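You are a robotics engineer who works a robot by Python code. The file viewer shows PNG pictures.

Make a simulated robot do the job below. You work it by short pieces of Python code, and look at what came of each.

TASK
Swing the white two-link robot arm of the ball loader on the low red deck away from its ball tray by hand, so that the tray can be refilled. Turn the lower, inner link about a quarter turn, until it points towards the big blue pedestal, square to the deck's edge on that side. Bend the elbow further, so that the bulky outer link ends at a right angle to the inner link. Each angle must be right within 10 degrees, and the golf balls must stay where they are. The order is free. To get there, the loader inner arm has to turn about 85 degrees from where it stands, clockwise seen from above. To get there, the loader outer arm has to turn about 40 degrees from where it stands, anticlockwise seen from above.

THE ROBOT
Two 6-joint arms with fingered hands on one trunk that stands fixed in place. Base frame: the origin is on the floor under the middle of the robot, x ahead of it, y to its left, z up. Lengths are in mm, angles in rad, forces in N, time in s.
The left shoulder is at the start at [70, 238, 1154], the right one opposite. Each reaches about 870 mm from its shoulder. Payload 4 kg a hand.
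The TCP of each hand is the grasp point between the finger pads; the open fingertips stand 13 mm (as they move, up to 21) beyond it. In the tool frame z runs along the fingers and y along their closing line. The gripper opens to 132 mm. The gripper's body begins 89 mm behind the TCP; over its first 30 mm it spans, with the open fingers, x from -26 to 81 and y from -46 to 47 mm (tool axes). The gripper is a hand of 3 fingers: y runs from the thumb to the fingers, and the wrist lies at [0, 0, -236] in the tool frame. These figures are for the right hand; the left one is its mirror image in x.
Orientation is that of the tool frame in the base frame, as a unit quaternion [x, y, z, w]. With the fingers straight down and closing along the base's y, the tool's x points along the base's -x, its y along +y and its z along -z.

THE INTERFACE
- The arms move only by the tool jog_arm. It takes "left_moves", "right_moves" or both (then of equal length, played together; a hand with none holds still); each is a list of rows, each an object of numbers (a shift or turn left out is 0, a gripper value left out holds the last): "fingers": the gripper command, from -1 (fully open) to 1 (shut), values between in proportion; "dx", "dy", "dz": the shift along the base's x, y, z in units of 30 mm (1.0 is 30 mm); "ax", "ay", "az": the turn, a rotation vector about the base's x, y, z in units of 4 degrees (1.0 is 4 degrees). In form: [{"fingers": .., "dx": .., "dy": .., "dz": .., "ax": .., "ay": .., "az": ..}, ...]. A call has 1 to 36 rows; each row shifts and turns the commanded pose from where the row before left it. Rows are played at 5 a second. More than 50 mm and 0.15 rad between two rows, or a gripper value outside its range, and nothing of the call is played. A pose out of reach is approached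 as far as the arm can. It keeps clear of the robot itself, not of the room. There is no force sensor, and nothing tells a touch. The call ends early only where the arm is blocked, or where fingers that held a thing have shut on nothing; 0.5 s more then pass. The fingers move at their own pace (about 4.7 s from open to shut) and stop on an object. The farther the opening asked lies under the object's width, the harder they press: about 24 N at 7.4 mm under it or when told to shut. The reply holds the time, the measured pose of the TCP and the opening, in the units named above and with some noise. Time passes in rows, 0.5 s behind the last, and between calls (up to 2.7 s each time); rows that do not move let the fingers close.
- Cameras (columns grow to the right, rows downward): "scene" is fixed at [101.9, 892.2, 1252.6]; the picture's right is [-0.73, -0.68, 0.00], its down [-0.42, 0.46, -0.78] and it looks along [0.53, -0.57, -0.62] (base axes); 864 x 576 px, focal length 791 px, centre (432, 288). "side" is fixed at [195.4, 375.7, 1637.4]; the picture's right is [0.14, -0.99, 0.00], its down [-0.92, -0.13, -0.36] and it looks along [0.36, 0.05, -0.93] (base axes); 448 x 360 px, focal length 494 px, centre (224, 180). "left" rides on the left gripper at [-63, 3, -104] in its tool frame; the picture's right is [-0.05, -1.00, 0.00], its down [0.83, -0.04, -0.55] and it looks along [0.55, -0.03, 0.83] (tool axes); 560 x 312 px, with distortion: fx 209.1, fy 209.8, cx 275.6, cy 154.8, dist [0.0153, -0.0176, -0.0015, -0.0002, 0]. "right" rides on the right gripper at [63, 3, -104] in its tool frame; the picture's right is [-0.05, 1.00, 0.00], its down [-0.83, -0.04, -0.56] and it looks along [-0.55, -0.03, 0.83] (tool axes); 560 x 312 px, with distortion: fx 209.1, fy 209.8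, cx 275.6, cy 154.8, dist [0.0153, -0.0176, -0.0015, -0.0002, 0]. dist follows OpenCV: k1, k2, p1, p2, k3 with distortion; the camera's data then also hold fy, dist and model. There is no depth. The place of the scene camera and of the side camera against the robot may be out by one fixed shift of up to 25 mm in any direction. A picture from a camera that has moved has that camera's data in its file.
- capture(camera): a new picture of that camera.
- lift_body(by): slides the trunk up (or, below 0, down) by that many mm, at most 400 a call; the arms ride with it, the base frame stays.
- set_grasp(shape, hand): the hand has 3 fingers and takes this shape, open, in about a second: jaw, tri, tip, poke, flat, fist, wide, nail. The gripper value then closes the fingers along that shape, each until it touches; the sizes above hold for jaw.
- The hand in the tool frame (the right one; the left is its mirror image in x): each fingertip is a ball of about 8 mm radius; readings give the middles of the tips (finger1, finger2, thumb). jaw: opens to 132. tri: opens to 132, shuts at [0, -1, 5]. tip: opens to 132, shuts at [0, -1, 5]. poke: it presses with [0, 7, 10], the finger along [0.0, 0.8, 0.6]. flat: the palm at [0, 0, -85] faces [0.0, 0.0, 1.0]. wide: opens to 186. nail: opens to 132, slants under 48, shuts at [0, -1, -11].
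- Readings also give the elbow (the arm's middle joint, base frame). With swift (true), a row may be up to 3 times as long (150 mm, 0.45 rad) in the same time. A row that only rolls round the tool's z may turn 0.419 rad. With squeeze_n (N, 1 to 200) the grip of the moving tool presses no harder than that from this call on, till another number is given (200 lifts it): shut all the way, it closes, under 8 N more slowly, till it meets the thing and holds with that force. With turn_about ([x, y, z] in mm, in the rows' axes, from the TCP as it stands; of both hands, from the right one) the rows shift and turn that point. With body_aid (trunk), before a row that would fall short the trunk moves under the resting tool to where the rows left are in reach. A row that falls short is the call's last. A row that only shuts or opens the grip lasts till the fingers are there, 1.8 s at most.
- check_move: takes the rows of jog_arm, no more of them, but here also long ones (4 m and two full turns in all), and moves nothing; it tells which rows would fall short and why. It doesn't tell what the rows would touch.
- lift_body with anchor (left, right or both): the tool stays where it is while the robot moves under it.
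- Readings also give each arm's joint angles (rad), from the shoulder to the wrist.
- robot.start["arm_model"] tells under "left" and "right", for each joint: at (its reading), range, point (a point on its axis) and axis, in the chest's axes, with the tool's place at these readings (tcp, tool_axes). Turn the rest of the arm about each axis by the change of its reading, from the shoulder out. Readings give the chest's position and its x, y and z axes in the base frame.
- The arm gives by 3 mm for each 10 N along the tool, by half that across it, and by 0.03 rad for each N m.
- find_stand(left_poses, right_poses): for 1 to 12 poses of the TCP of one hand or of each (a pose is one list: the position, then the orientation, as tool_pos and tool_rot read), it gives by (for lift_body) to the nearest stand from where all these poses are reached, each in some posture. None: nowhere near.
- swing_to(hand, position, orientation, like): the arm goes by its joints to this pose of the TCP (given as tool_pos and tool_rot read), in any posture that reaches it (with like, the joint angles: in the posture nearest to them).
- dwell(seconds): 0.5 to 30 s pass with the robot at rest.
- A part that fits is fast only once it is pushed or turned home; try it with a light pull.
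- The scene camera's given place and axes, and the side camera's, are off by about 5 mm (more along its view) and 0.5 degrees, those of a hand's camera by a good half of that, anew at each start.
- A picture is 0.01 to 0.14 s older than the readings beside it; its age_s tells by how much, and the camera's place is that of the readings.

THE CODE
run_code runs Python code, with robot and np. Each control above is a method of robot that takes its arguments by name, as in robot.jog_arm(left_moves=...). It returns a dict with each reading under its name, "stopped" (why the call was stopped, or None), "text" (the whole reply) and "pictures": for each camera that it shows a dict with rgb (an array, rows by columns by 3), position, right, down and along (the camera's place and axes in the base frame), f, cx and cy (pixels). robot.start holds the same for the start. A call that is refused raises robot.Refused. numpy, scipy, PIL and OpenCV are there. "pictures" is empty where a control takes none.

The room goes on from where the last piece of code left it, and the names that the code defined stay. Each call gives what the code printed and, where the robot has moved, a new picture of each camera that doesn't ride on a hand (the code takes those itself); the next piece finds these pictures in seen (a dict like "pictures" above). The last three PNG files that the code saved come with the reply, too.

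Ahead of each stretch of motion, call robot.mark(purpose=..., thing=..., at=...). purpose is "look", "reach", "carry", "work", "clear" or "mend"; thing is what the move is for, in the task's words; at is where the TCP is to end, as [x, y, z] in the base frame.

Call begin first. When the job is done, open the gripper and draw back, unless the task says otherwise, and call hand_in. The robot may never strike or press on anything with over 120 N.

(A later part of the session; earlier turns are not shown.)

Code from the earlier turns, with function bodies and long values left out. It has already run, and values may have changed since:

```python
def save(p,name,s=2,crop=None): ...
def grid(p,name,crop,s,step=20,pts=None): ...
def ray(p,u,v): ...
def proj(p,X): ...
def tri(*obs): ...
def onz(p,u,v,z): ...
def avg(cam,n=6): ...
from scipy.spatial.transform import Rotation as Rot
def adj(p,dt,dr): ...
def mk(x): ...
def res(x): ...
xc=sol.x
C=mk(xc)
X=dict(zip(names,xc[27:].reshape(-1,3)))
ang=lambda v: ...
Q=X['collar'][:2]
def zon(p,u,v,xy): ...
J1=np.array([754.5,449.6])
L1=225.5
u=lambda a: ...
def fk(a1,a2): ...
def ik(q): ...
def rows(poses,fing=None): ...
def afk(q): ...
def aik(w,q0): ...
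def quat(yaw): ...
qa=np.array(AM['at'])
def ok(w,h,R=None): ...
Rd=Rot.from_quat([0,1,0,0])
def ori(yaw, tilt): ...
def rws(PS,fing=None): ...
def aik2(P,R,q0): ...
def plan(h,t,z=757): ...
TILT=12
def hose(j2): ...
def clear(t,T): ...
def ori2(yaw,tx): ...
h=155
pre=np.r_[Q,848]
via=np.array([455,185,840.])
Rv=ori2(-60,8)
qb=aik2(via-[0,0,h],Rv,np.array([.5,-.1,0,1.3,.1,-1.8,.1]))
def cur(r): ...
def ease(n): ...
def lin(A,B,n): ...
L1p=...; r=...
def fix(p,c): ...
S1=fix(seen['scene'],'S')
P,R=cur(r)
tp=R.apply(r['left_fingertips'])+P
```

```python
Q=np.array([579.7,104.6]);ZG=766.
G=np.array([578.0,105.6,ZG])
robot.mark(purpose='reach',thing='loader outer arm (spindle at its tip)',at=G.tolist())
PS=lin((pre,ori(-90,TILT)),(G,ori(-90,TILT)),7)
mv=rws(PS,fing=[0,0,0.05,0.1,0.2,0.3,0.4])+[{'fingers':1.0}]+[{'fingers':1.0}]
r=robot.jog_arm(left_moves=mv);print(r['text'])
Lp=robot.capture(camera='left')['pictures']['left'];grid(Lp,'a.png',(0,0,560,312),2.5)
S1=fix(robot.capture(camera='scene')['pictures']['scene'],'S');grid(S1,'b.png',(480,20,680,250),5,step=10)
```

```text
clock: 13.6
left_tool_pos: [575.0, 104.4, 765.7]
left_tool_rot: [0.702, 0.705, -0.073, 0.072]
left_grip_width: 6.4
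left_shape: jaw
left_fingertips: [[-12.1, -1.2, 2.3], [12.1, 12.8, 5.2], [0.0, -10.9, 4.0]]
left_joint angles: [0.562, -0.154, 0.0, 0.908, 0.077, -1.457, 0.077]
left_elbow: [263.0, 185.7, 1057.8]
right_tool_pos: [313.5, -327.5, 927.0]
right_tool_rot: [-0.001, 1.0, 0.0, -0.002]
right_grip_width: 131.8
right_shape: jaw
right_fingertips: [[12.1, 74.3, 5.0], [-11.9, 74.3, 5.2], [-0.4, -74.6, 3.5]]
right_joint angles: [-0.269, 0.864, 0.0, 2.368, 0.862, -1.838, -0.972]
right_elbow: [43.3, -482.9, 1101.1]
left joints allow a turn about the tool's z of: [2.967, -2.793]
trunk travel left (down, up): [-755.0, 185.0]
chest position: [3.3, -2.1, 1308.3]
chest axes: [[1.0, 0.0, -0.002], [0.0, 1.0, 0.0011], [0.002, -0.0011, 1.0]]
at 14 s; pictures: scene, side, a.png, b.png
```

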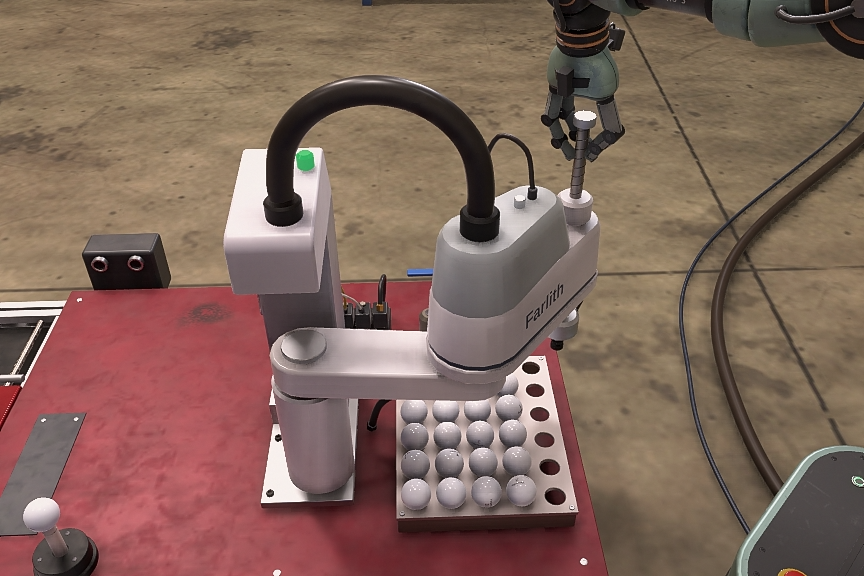

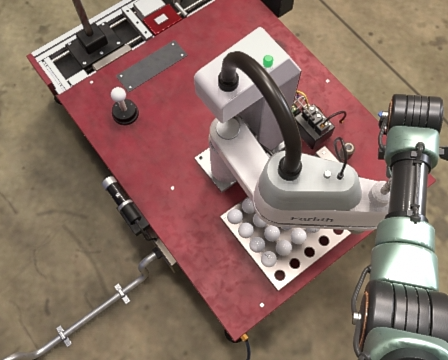

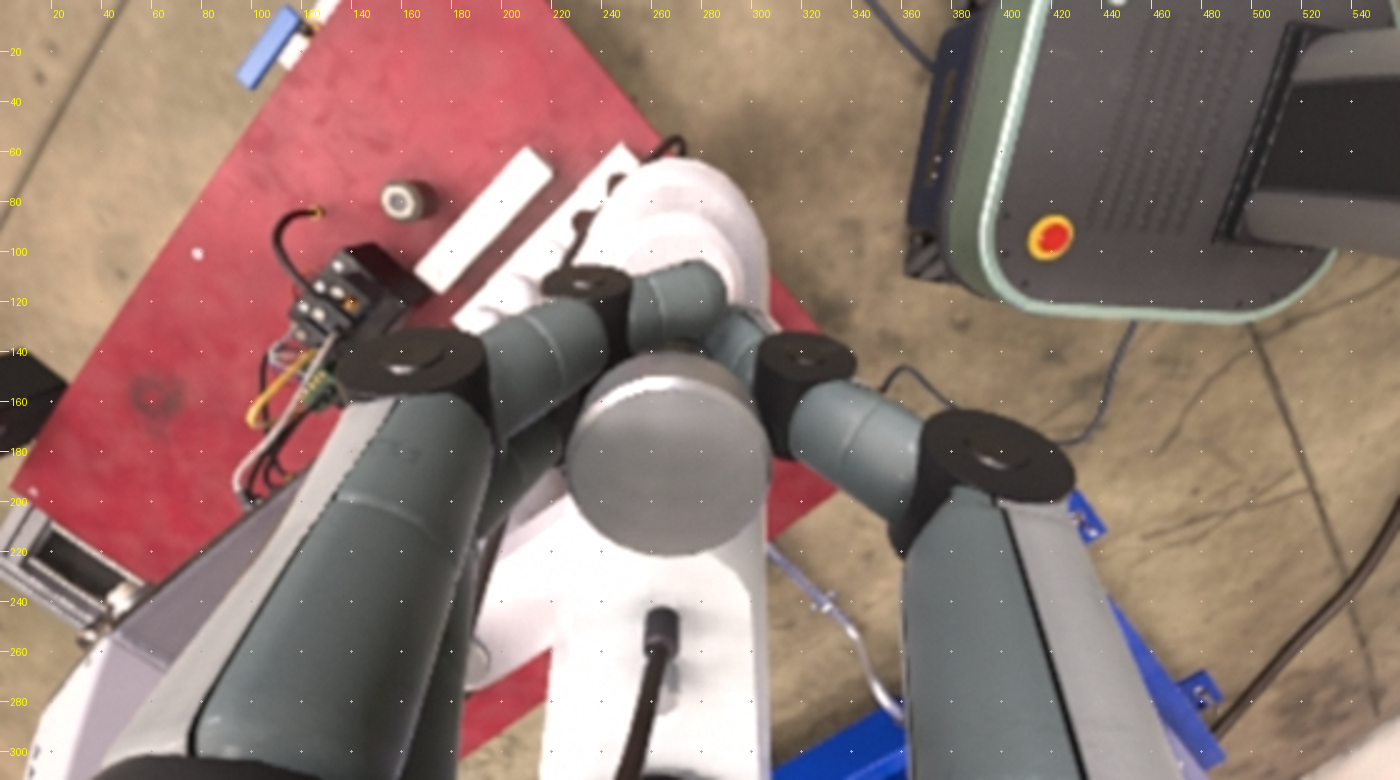

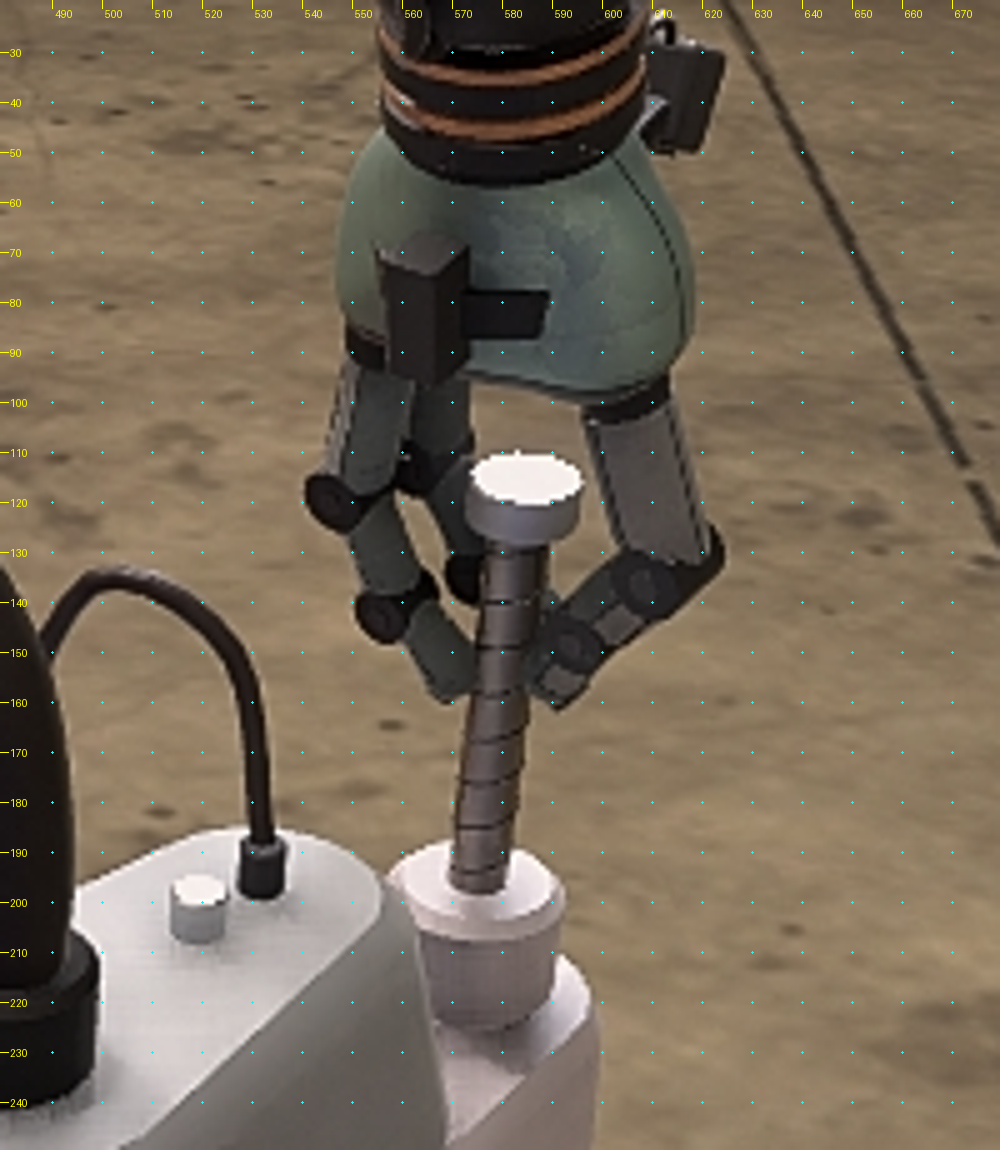

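```python
def about(A,c,deg):
    Rz=Rot.from_euler('z',deg,degrees=True);c=np.r_[c[:2],0];return (Rz.apply(A[0]-c)+c,Rz*A[1])
def trap(n,k=3):
    v=np.minimum(1,np.minimum((np.arange(n)+.7)/k,(n-np.arange(n)-.3)/k));return np.r_[0,np.cumsum(v)/v.sum()]
A0=(np.array([576.5,105.0,766.]),ori(-90,TILT))
robot.mark(purpose='work',thing='loader inner arm',at=about(A0,J1,-85)[0].tolist())
PS=[about(A0,J1,-15*s) for s in trap(10)]
r=robot.jog_arm(left_moves=rws(PS))
def show(r):
    print(r['stopped'],r['clock'],r['left_tool_pos'],r['left_tool_rot'],r['left_grip_width'],r['left_fingertips'],r['left_joint angles'],r['chest position'])
show(r);print('aim',PS[-1][0],np.round(PS[-1][1].as_quat(),3).tolist())
Lp=robot.capture(camera='left')['pictures']['left'];grid(Lp,'a.png',(0,0,560,312),2.5)
```

```text
None 16.1 [492.4, 159.8, 764.8] [0.789, 0.606, -0.082, 0.062] 4.7 [[-12.3, 0.2, 2.8], [12.1, 12.8, 5.2], [-0.1, -10.3, 3.6]] [0.281, -0.068, 0.0, 1.346, 0.138, -1.676, -0.229] [2.8, -2.7, 1309.2]
aim [493.4 162.8 766. ] [0.789, 0.605, -0.083, 0.064]
at 16 s; pictures: scene, side, a.png
```

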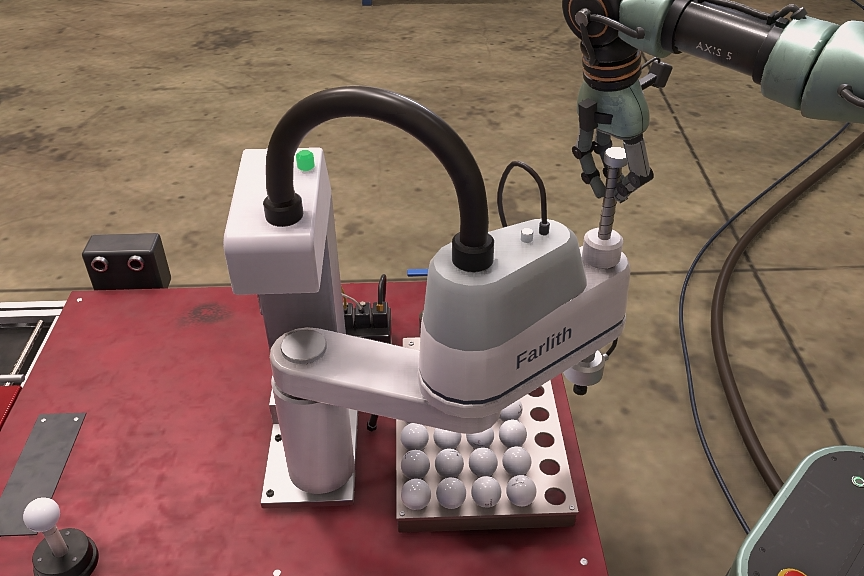

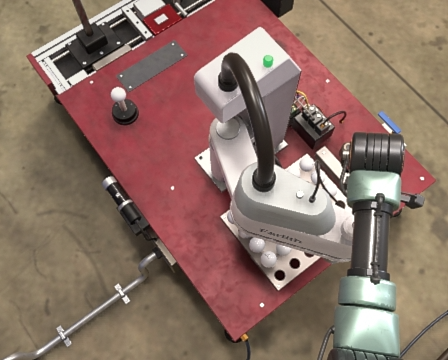

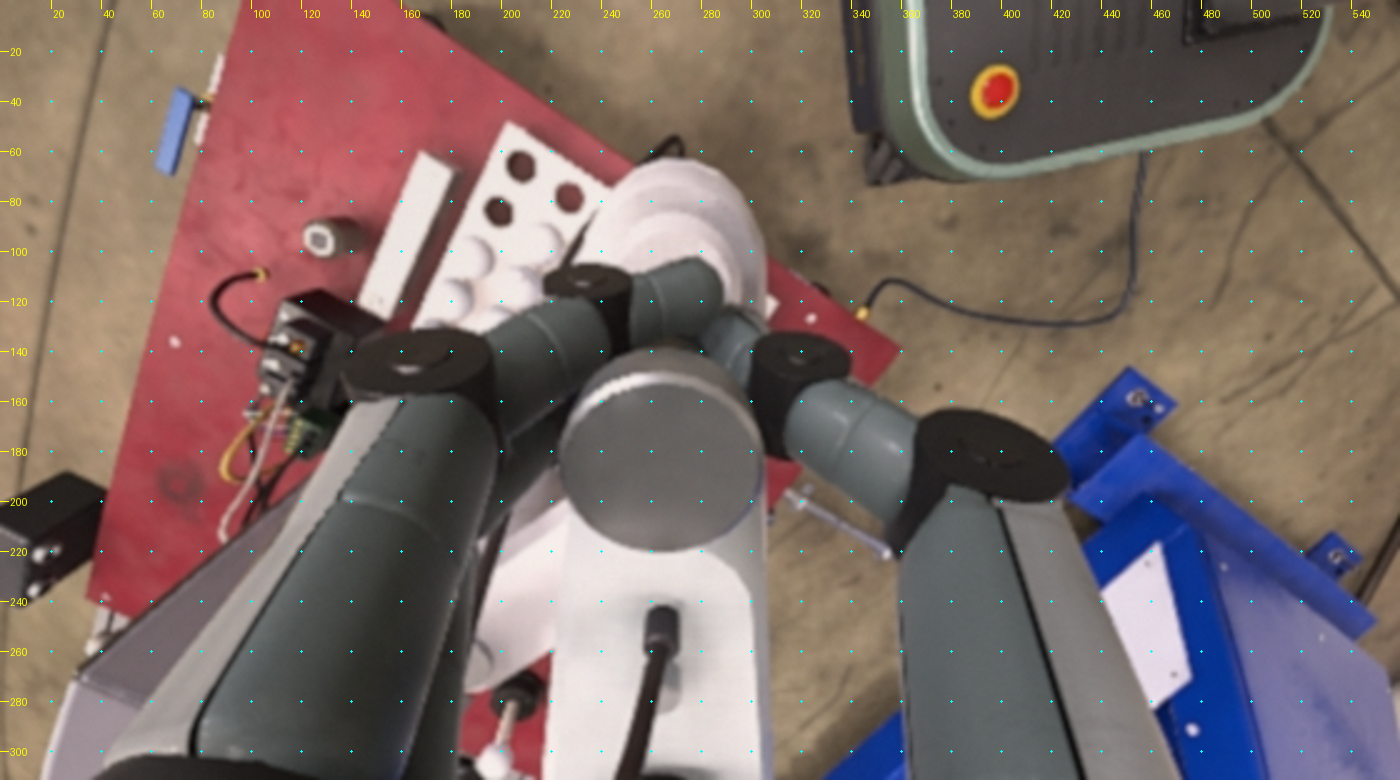

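```python
PS=[about(A0,J1,-15-70.2*s) for s in trap(28,4)]
mv=rws(PS);c=robot.check_move(left_moves=mv)['text'];print(c)
if c.startswith('every'):
    r=robot.jog_arm(left_moves=mv);show(r);print('aim',PS[-1][0],np.round(PS[-1][1].as_quat(),3).tolist())
    A1=PS[-1]
    P,R=cur(r);qq=P+R.apply([1,4.5,4]);print(qq,ik(qq))
    Lp=robot.capture(camera='left')['pictures']['left'];grid(Lp,'a.png',(0,0,560,312),2.5)
```

```text
every row is in reach
left fingertips at the last pose, as now bent (base frame): [[384.0, 598.0, 766.0], [408.0, 587.0, 759.0], [395.0, 609.0, 764.0]]
None 22.3 [389.7, 599.8, 765.7] [0.993, 0.043, -0.108, 0.007] 4.8 [[-11.8, 1.0, 3.7], [12.1, 12.8, 5.2], [-0.1, -10.3, 3.6]] [0.36, 0.716, 0.0, 0.808, 0.602, -1.536, -1.958] [-0.5, 0.2, 1309.2]
aim [396.2 598.1 766. ] [0.994, 0.042, -0.104, 0.004]
[390.2 595.3 761.6] (np.float64(-223.16567402383805), np.float64(45.61829610255183))
at 22 s; pictures: scene, side, a.png
```

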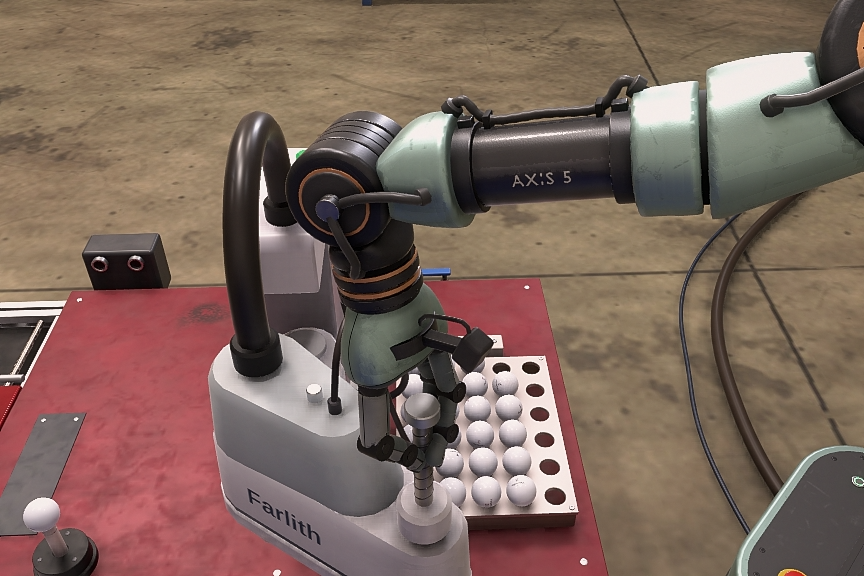

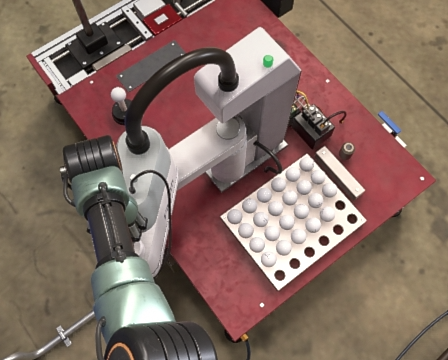

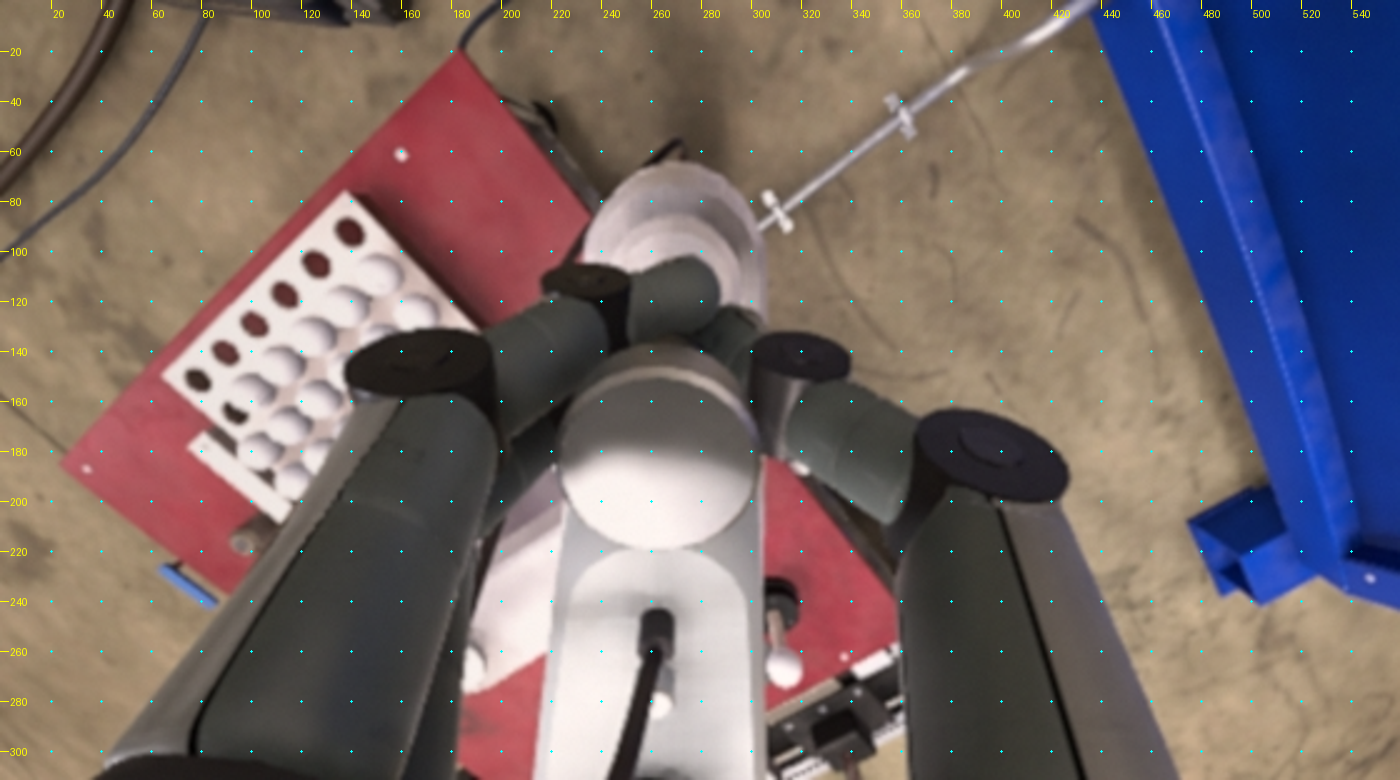

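```python
S2=fix(seen['scene'],'S');D2=fix(seen['side'],'D')
e,er=tri((S2,255,344),(D2,137,137));print('elbow',e,er,ang(e[:2]-J1),'cap',onz(S2,422,406,809))
a1,a2=ik(qq);off=np.array([1,4.5,4.])
PS=[]
for s in trap(12,3):
    b1=a1+(-224.9-a1)*s;b2=a2+(90-a2)*s
    Rr=ori(-175.2+40.2*s,TILT);PS.append((np.r_[fk(b1,b2),761.6]-Rr.apply(off),Rr))
robot.mark(purpose='work',thing='loader outer arm',at=PS[-1][0].tolist())
mv=rws(PS);c=robot.check_move(left_moves=mv)['text'];print(c)
if c.startswith('every'):
    r=robot.jog_arm(left_moves=mv);show(r);print('aim',PS[-1][0])
    P,R=cur(r);qq=P+R.apply(off);print(qq,ik(qq))
    S2=fix(robot.capture(camera='scene')['pictures']['scene'],'S');D2=fix(robot.capture(camera='side')['pictures']['side'],'D')
    ideal=np.array([[*(J1+L1*u(135.1)),758],[*fk(135.1,90),809],[*fk(135.1,90),696],[*J1,548],[*(J1+L1*u(135.1)+75*u(225.1)),746]])
    grid(S2,'a.png',(190,250,560,540),3.5,pts=proj(S2,ideal));grid(D2,'b.png',(80,60,330,300),5,pts=proj(D2,ideal))
```

```text
elbow [600.3 610.5 755.9] [2.7 2.7] 133.78366334619994 cap [393.4 595.8 809. ]
every row is in reach
left fingertips at the last pose, as now bent (base frame): [[449.0, 460.0, 765.0], [473.0, 468.0, 759.0], [449.0, 476.0, 764.0]]
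None 25.0 [452.7, 468.1, 764.5] [0.919, 0.381, -0.099, 0.041] 4.6 [[-11.9, 0.1, 4.4], [11.4, 12.7, 3.9], [0.5, -10.8, 2.8]] [0.361, 0.543, 0.0, 1.005, 0.611, -1.627, -1.072] [1.0, -1.9, 1309.1]
aim [450.3 470.2 765.7]
[456.  465.  760.4] (np.float64(-224.94253841797786), np.float64(90.94904122980799))
at 25 s; pictures: scene, side, a.png, b.png
```

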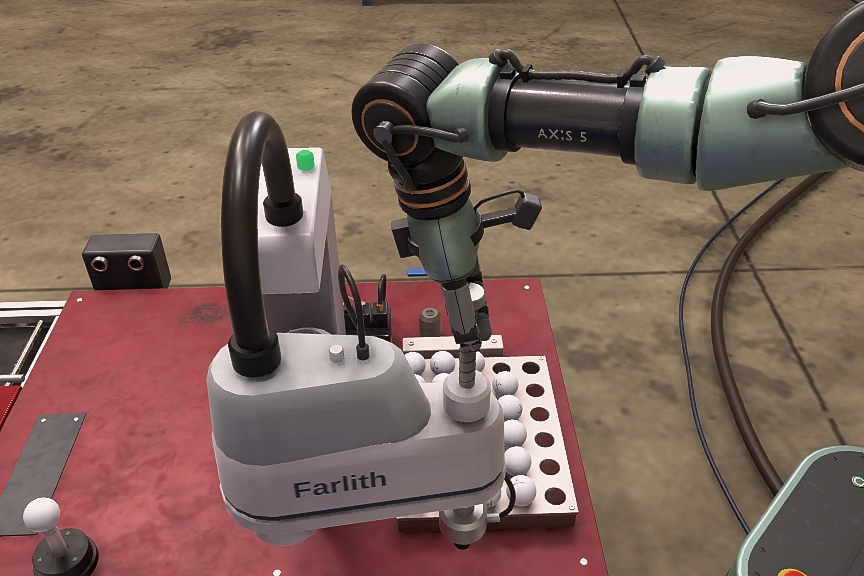

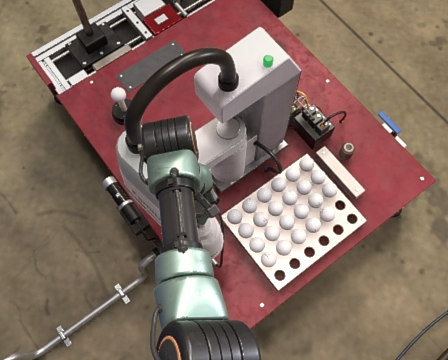

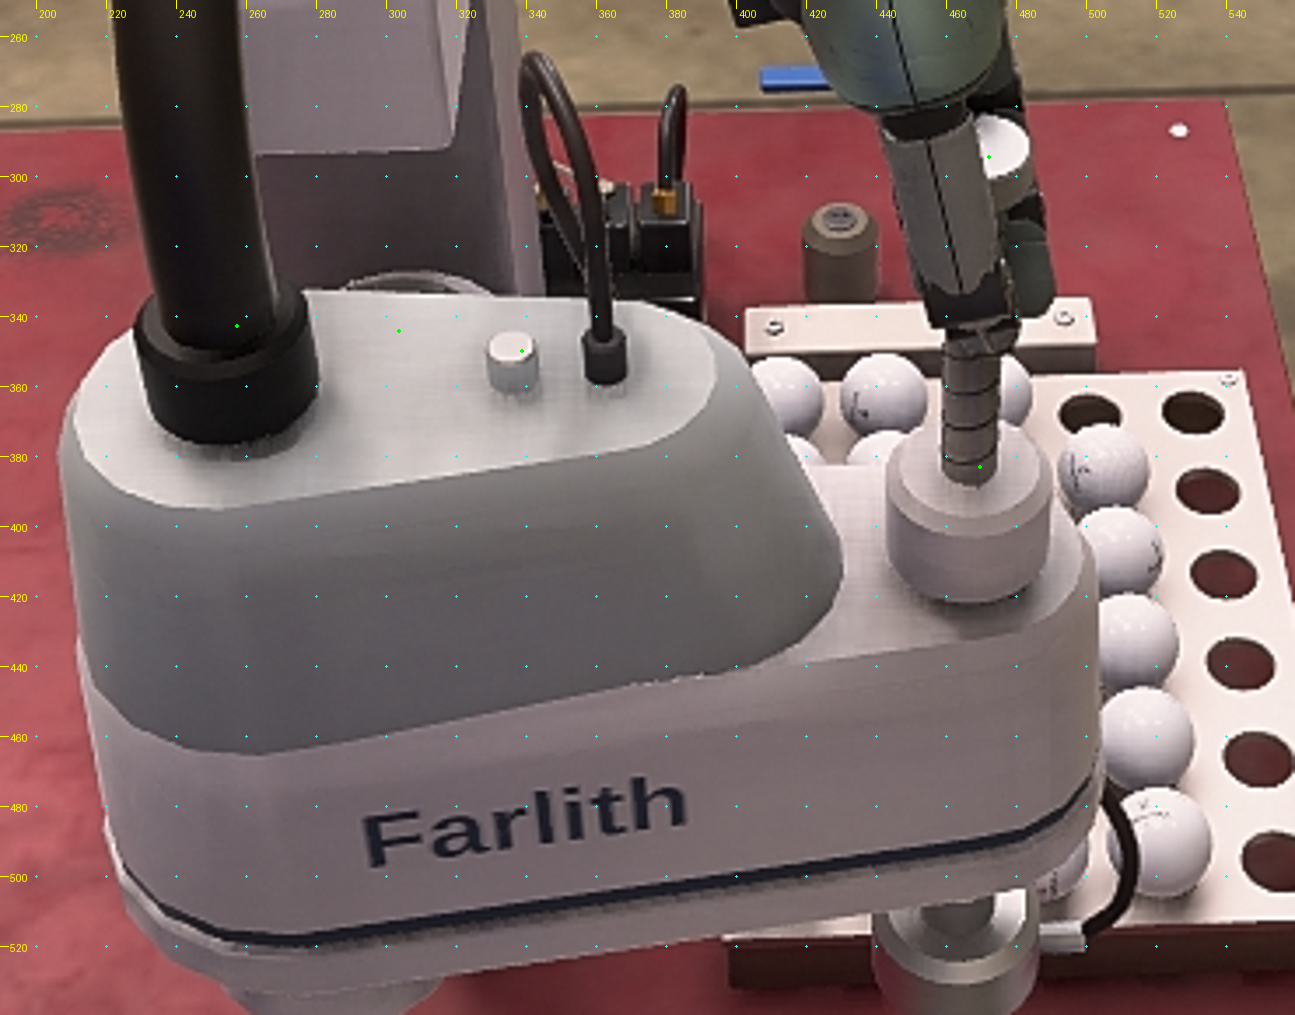

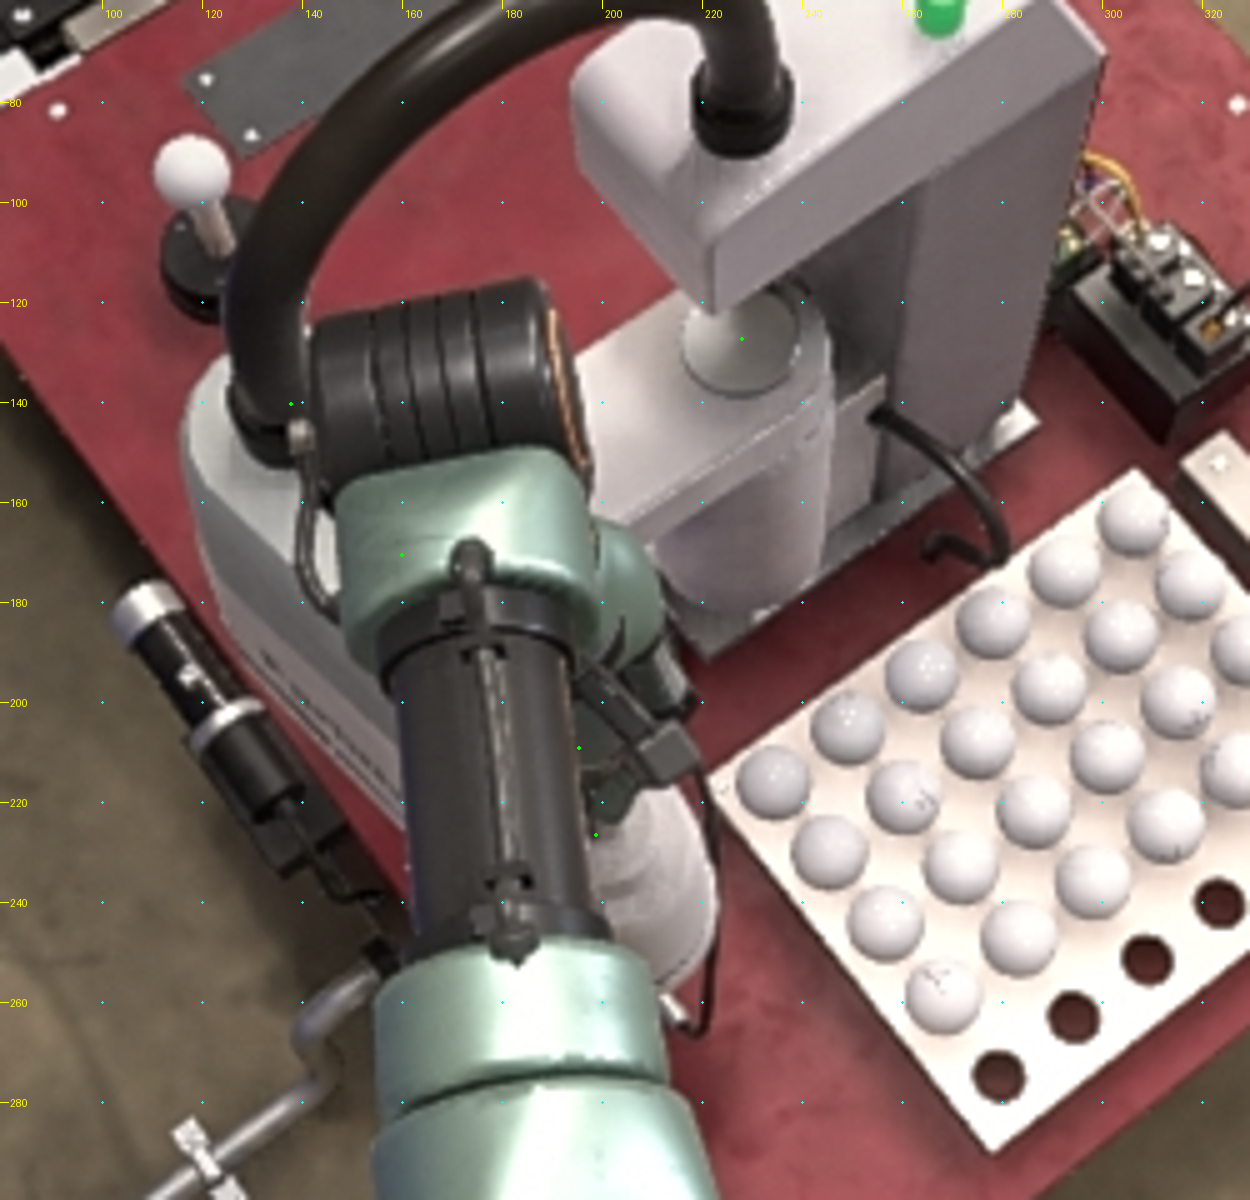

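```python
A=cur(r);B=(np.array([375.,390.,870.]),ori(-135,0))
robot.mark(purpose='clear',thing='loader outer arm',at=B[0].tolist())
mv=[{'fingers':0.0}]+rws(lin(A,B,9),fing=-1.0)
c=robot.check_move(left_moves=mv)['text'];print(c)
if c.startswith('every'):
    r=robot.jog_arm(left_moves=mv);show(r)
    S3=fix(robot.capture(camera='scene')['pictures']['scene'],'S');D3=fix(robot.capture(camera='side')['pictures']['side'],'D')
    Lp=robot.capture(camera='left')['pictures']['left']
    grid(S3,'a.png',(190,250,560,540),3.5,pts=proj(S3,ideal));grid(D3,'b.png',(80,60,380,300),4.5,pts=proj(D3,ideal));grid(Lp,'c.png',(0,0,560,312),2.5,pts=proj(Lp,ideal))
```

```text
every row is in reach
left fingertips at the last pose, as now bent (base frame): [[371.0, 383.0, 868.0], [396.0, 391.0, 868.0], [371.0, 399.0, 869.0]]
None 28.4 [378.2, 391.6, 871.0] [0.923, 0.384, 0.004, -0.002] 131.8 [[-12.1, 73.8, 5.2], [11.2, 73.8, 5.0], [-0.3, -74.9, 4.0]] [-0.138, 0.77, 0.0, 1.991, 0.764, -1.733, -0.49] [1.5, 0.4, 1310.0]
at 28 s; pictures: scene, side, a.png, b.png, c.png
```

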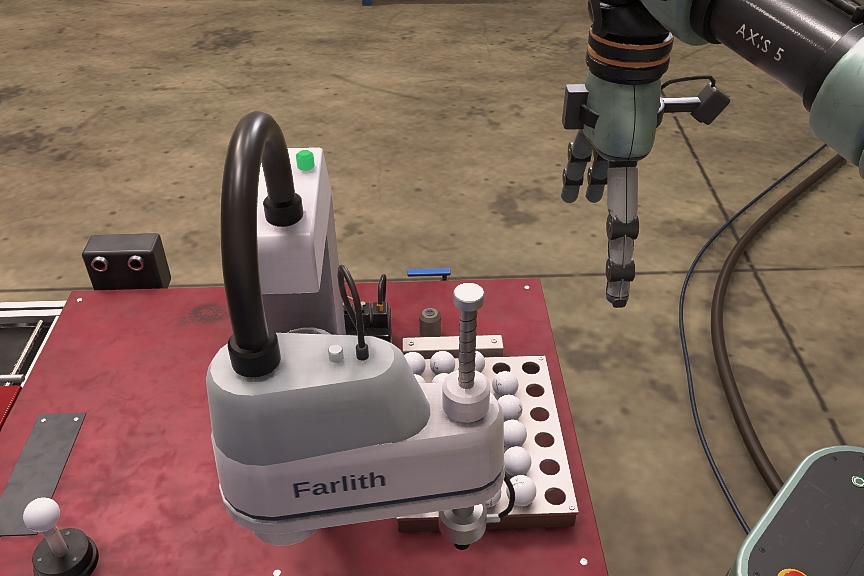

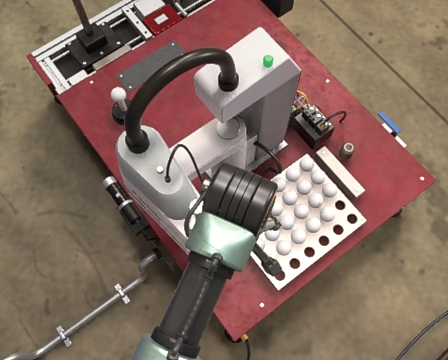

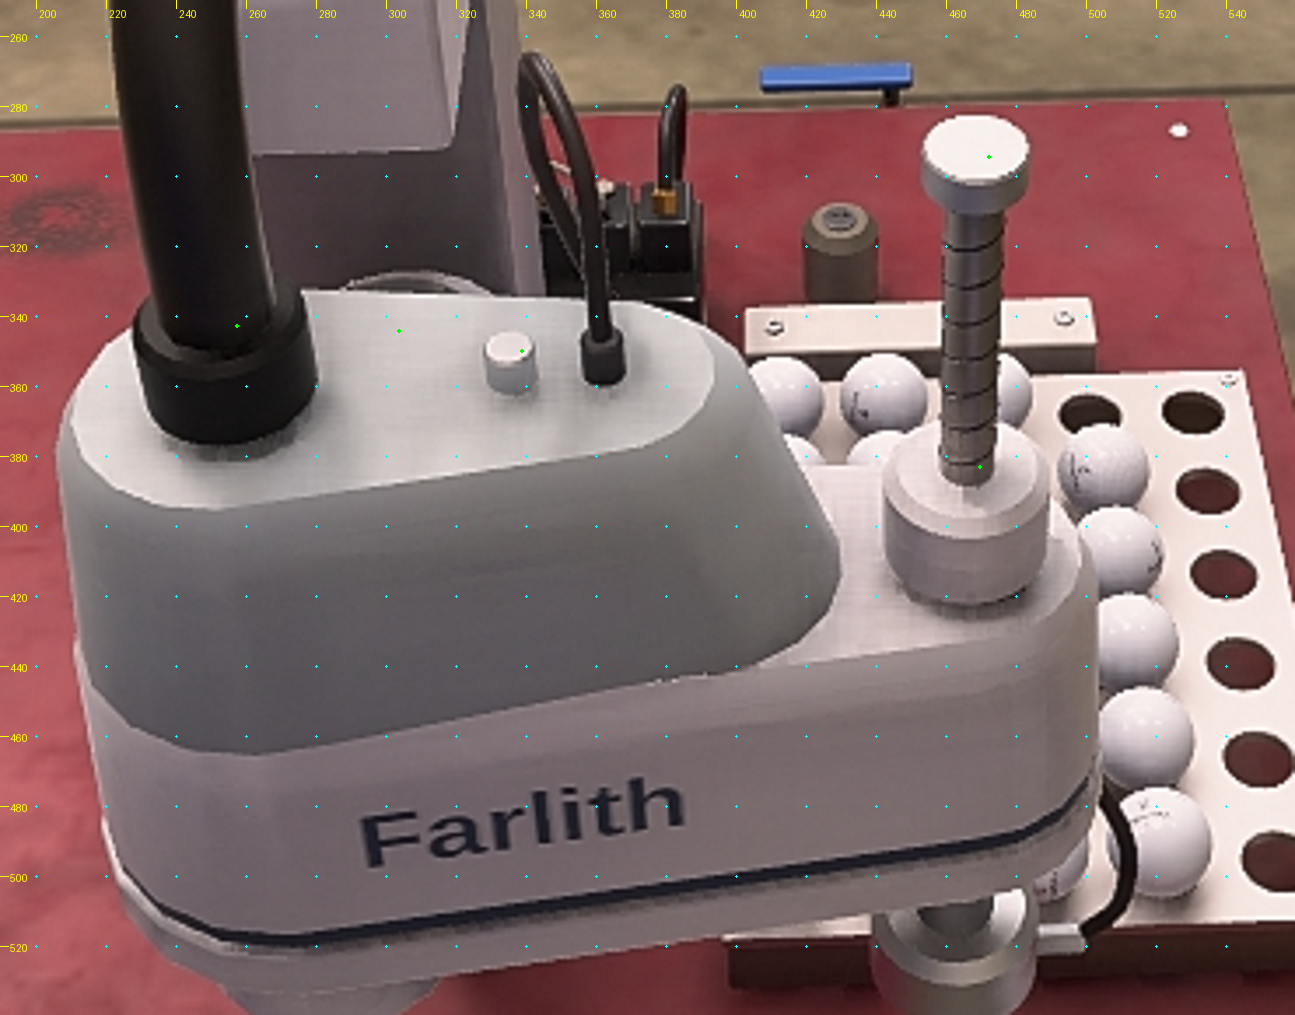

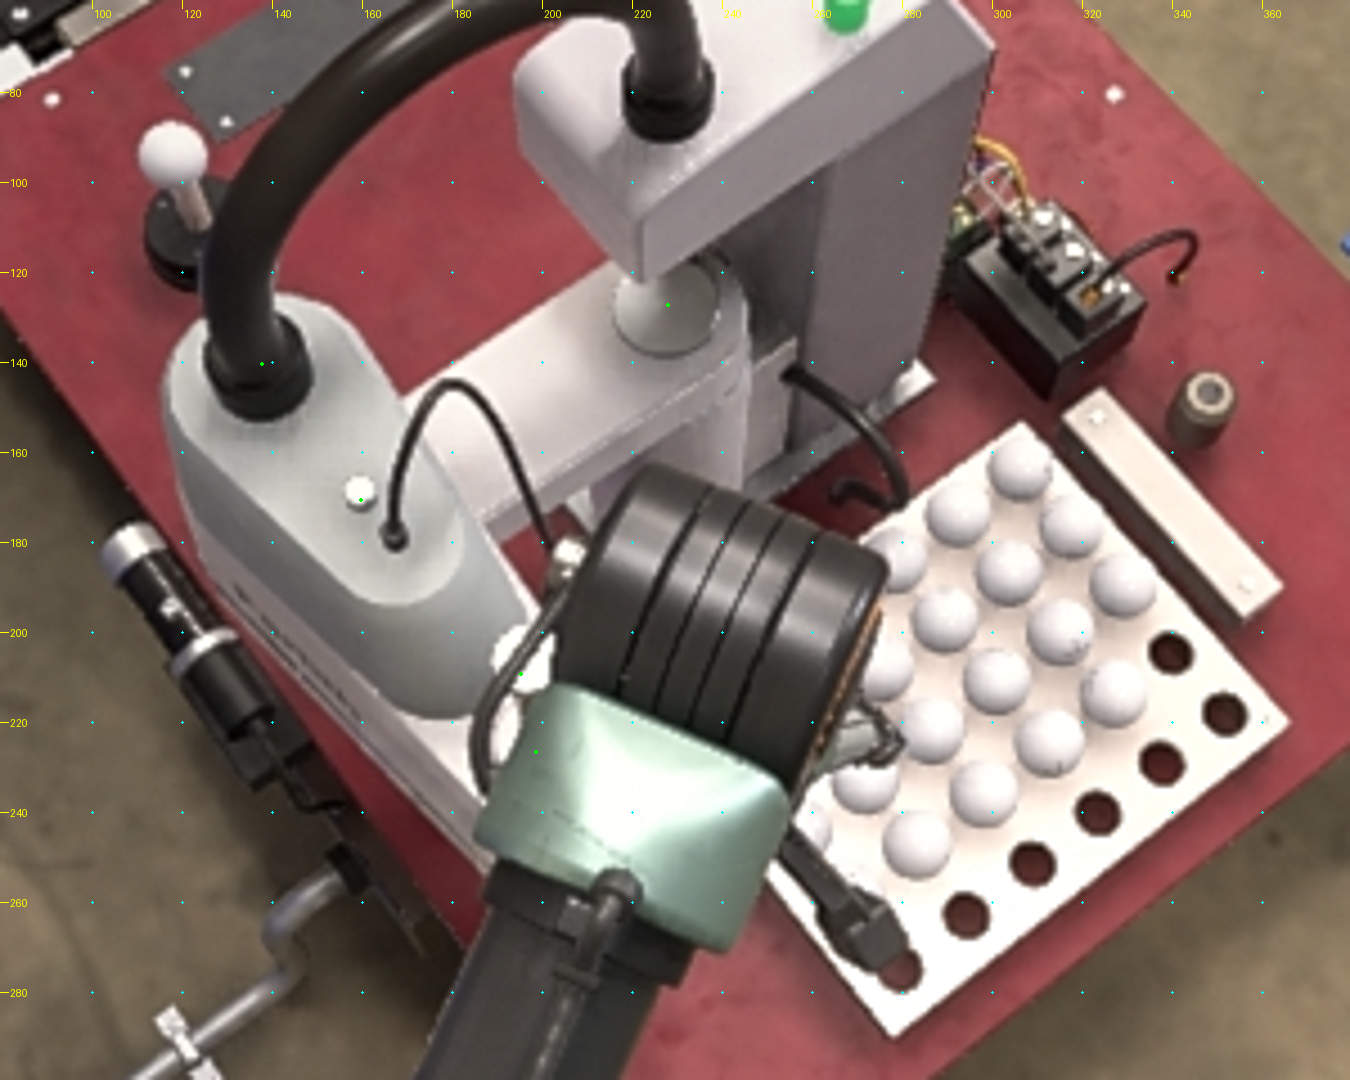

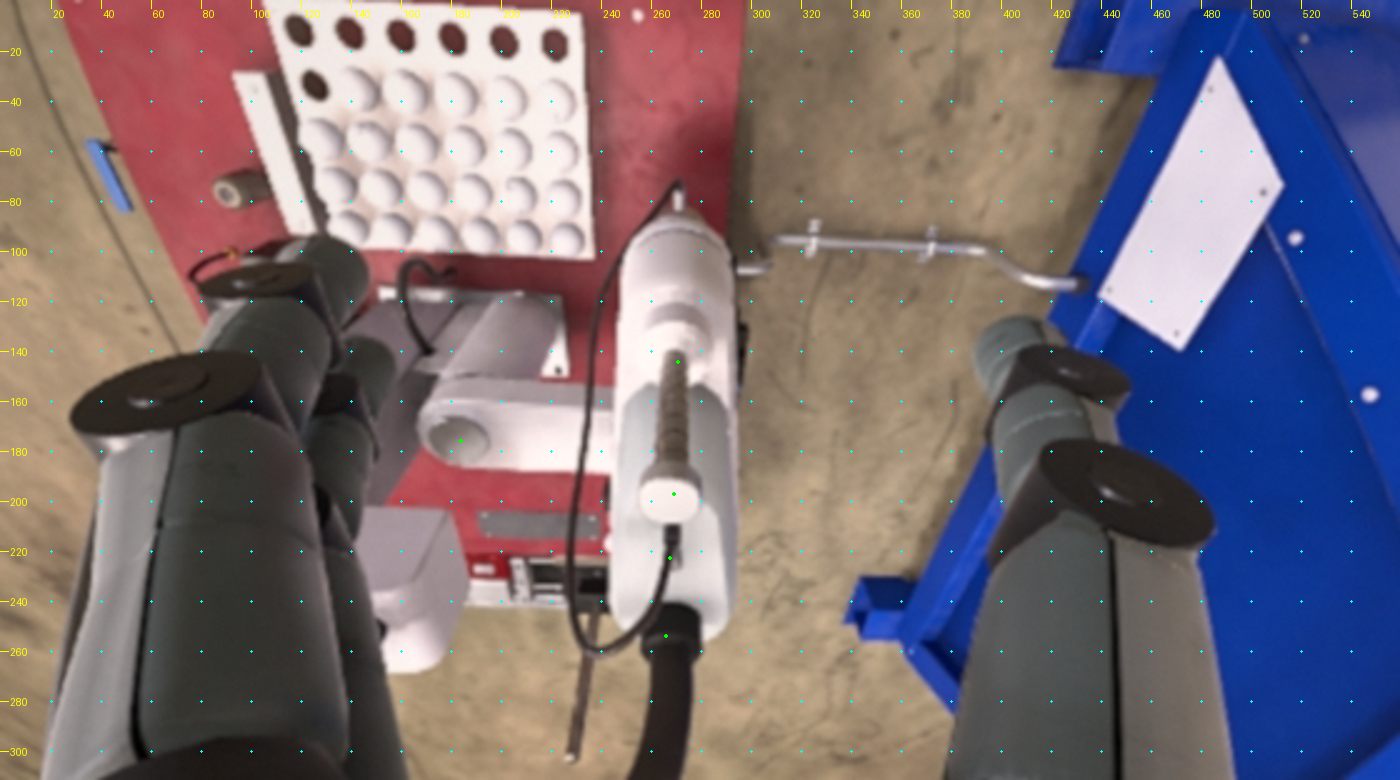

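```python
e,er=tri((S3,253,342),(D3,136.5,138.5));c,cr=tri((S3,468,292),(D3,196,205.5),(Lp,267,199.5))
print(e,er,c,cr);a=ang(e[:2]-J1);print('inner',a,'goal 135.1; elbow',(ang(c[:2]-e[:2])-a)%360)
```

```text
[597.7 611.4 759.2] [0.3 0.3] [458.8 467.4 809.4] [0.4 1.7 1.4]
inner 134.0897825802531 goal 135.1; elbow 91.92417698641907
at 28 s; pictures: none, as the robot has not moved
```

Request:
hand_in()

```text
Handed in.
```

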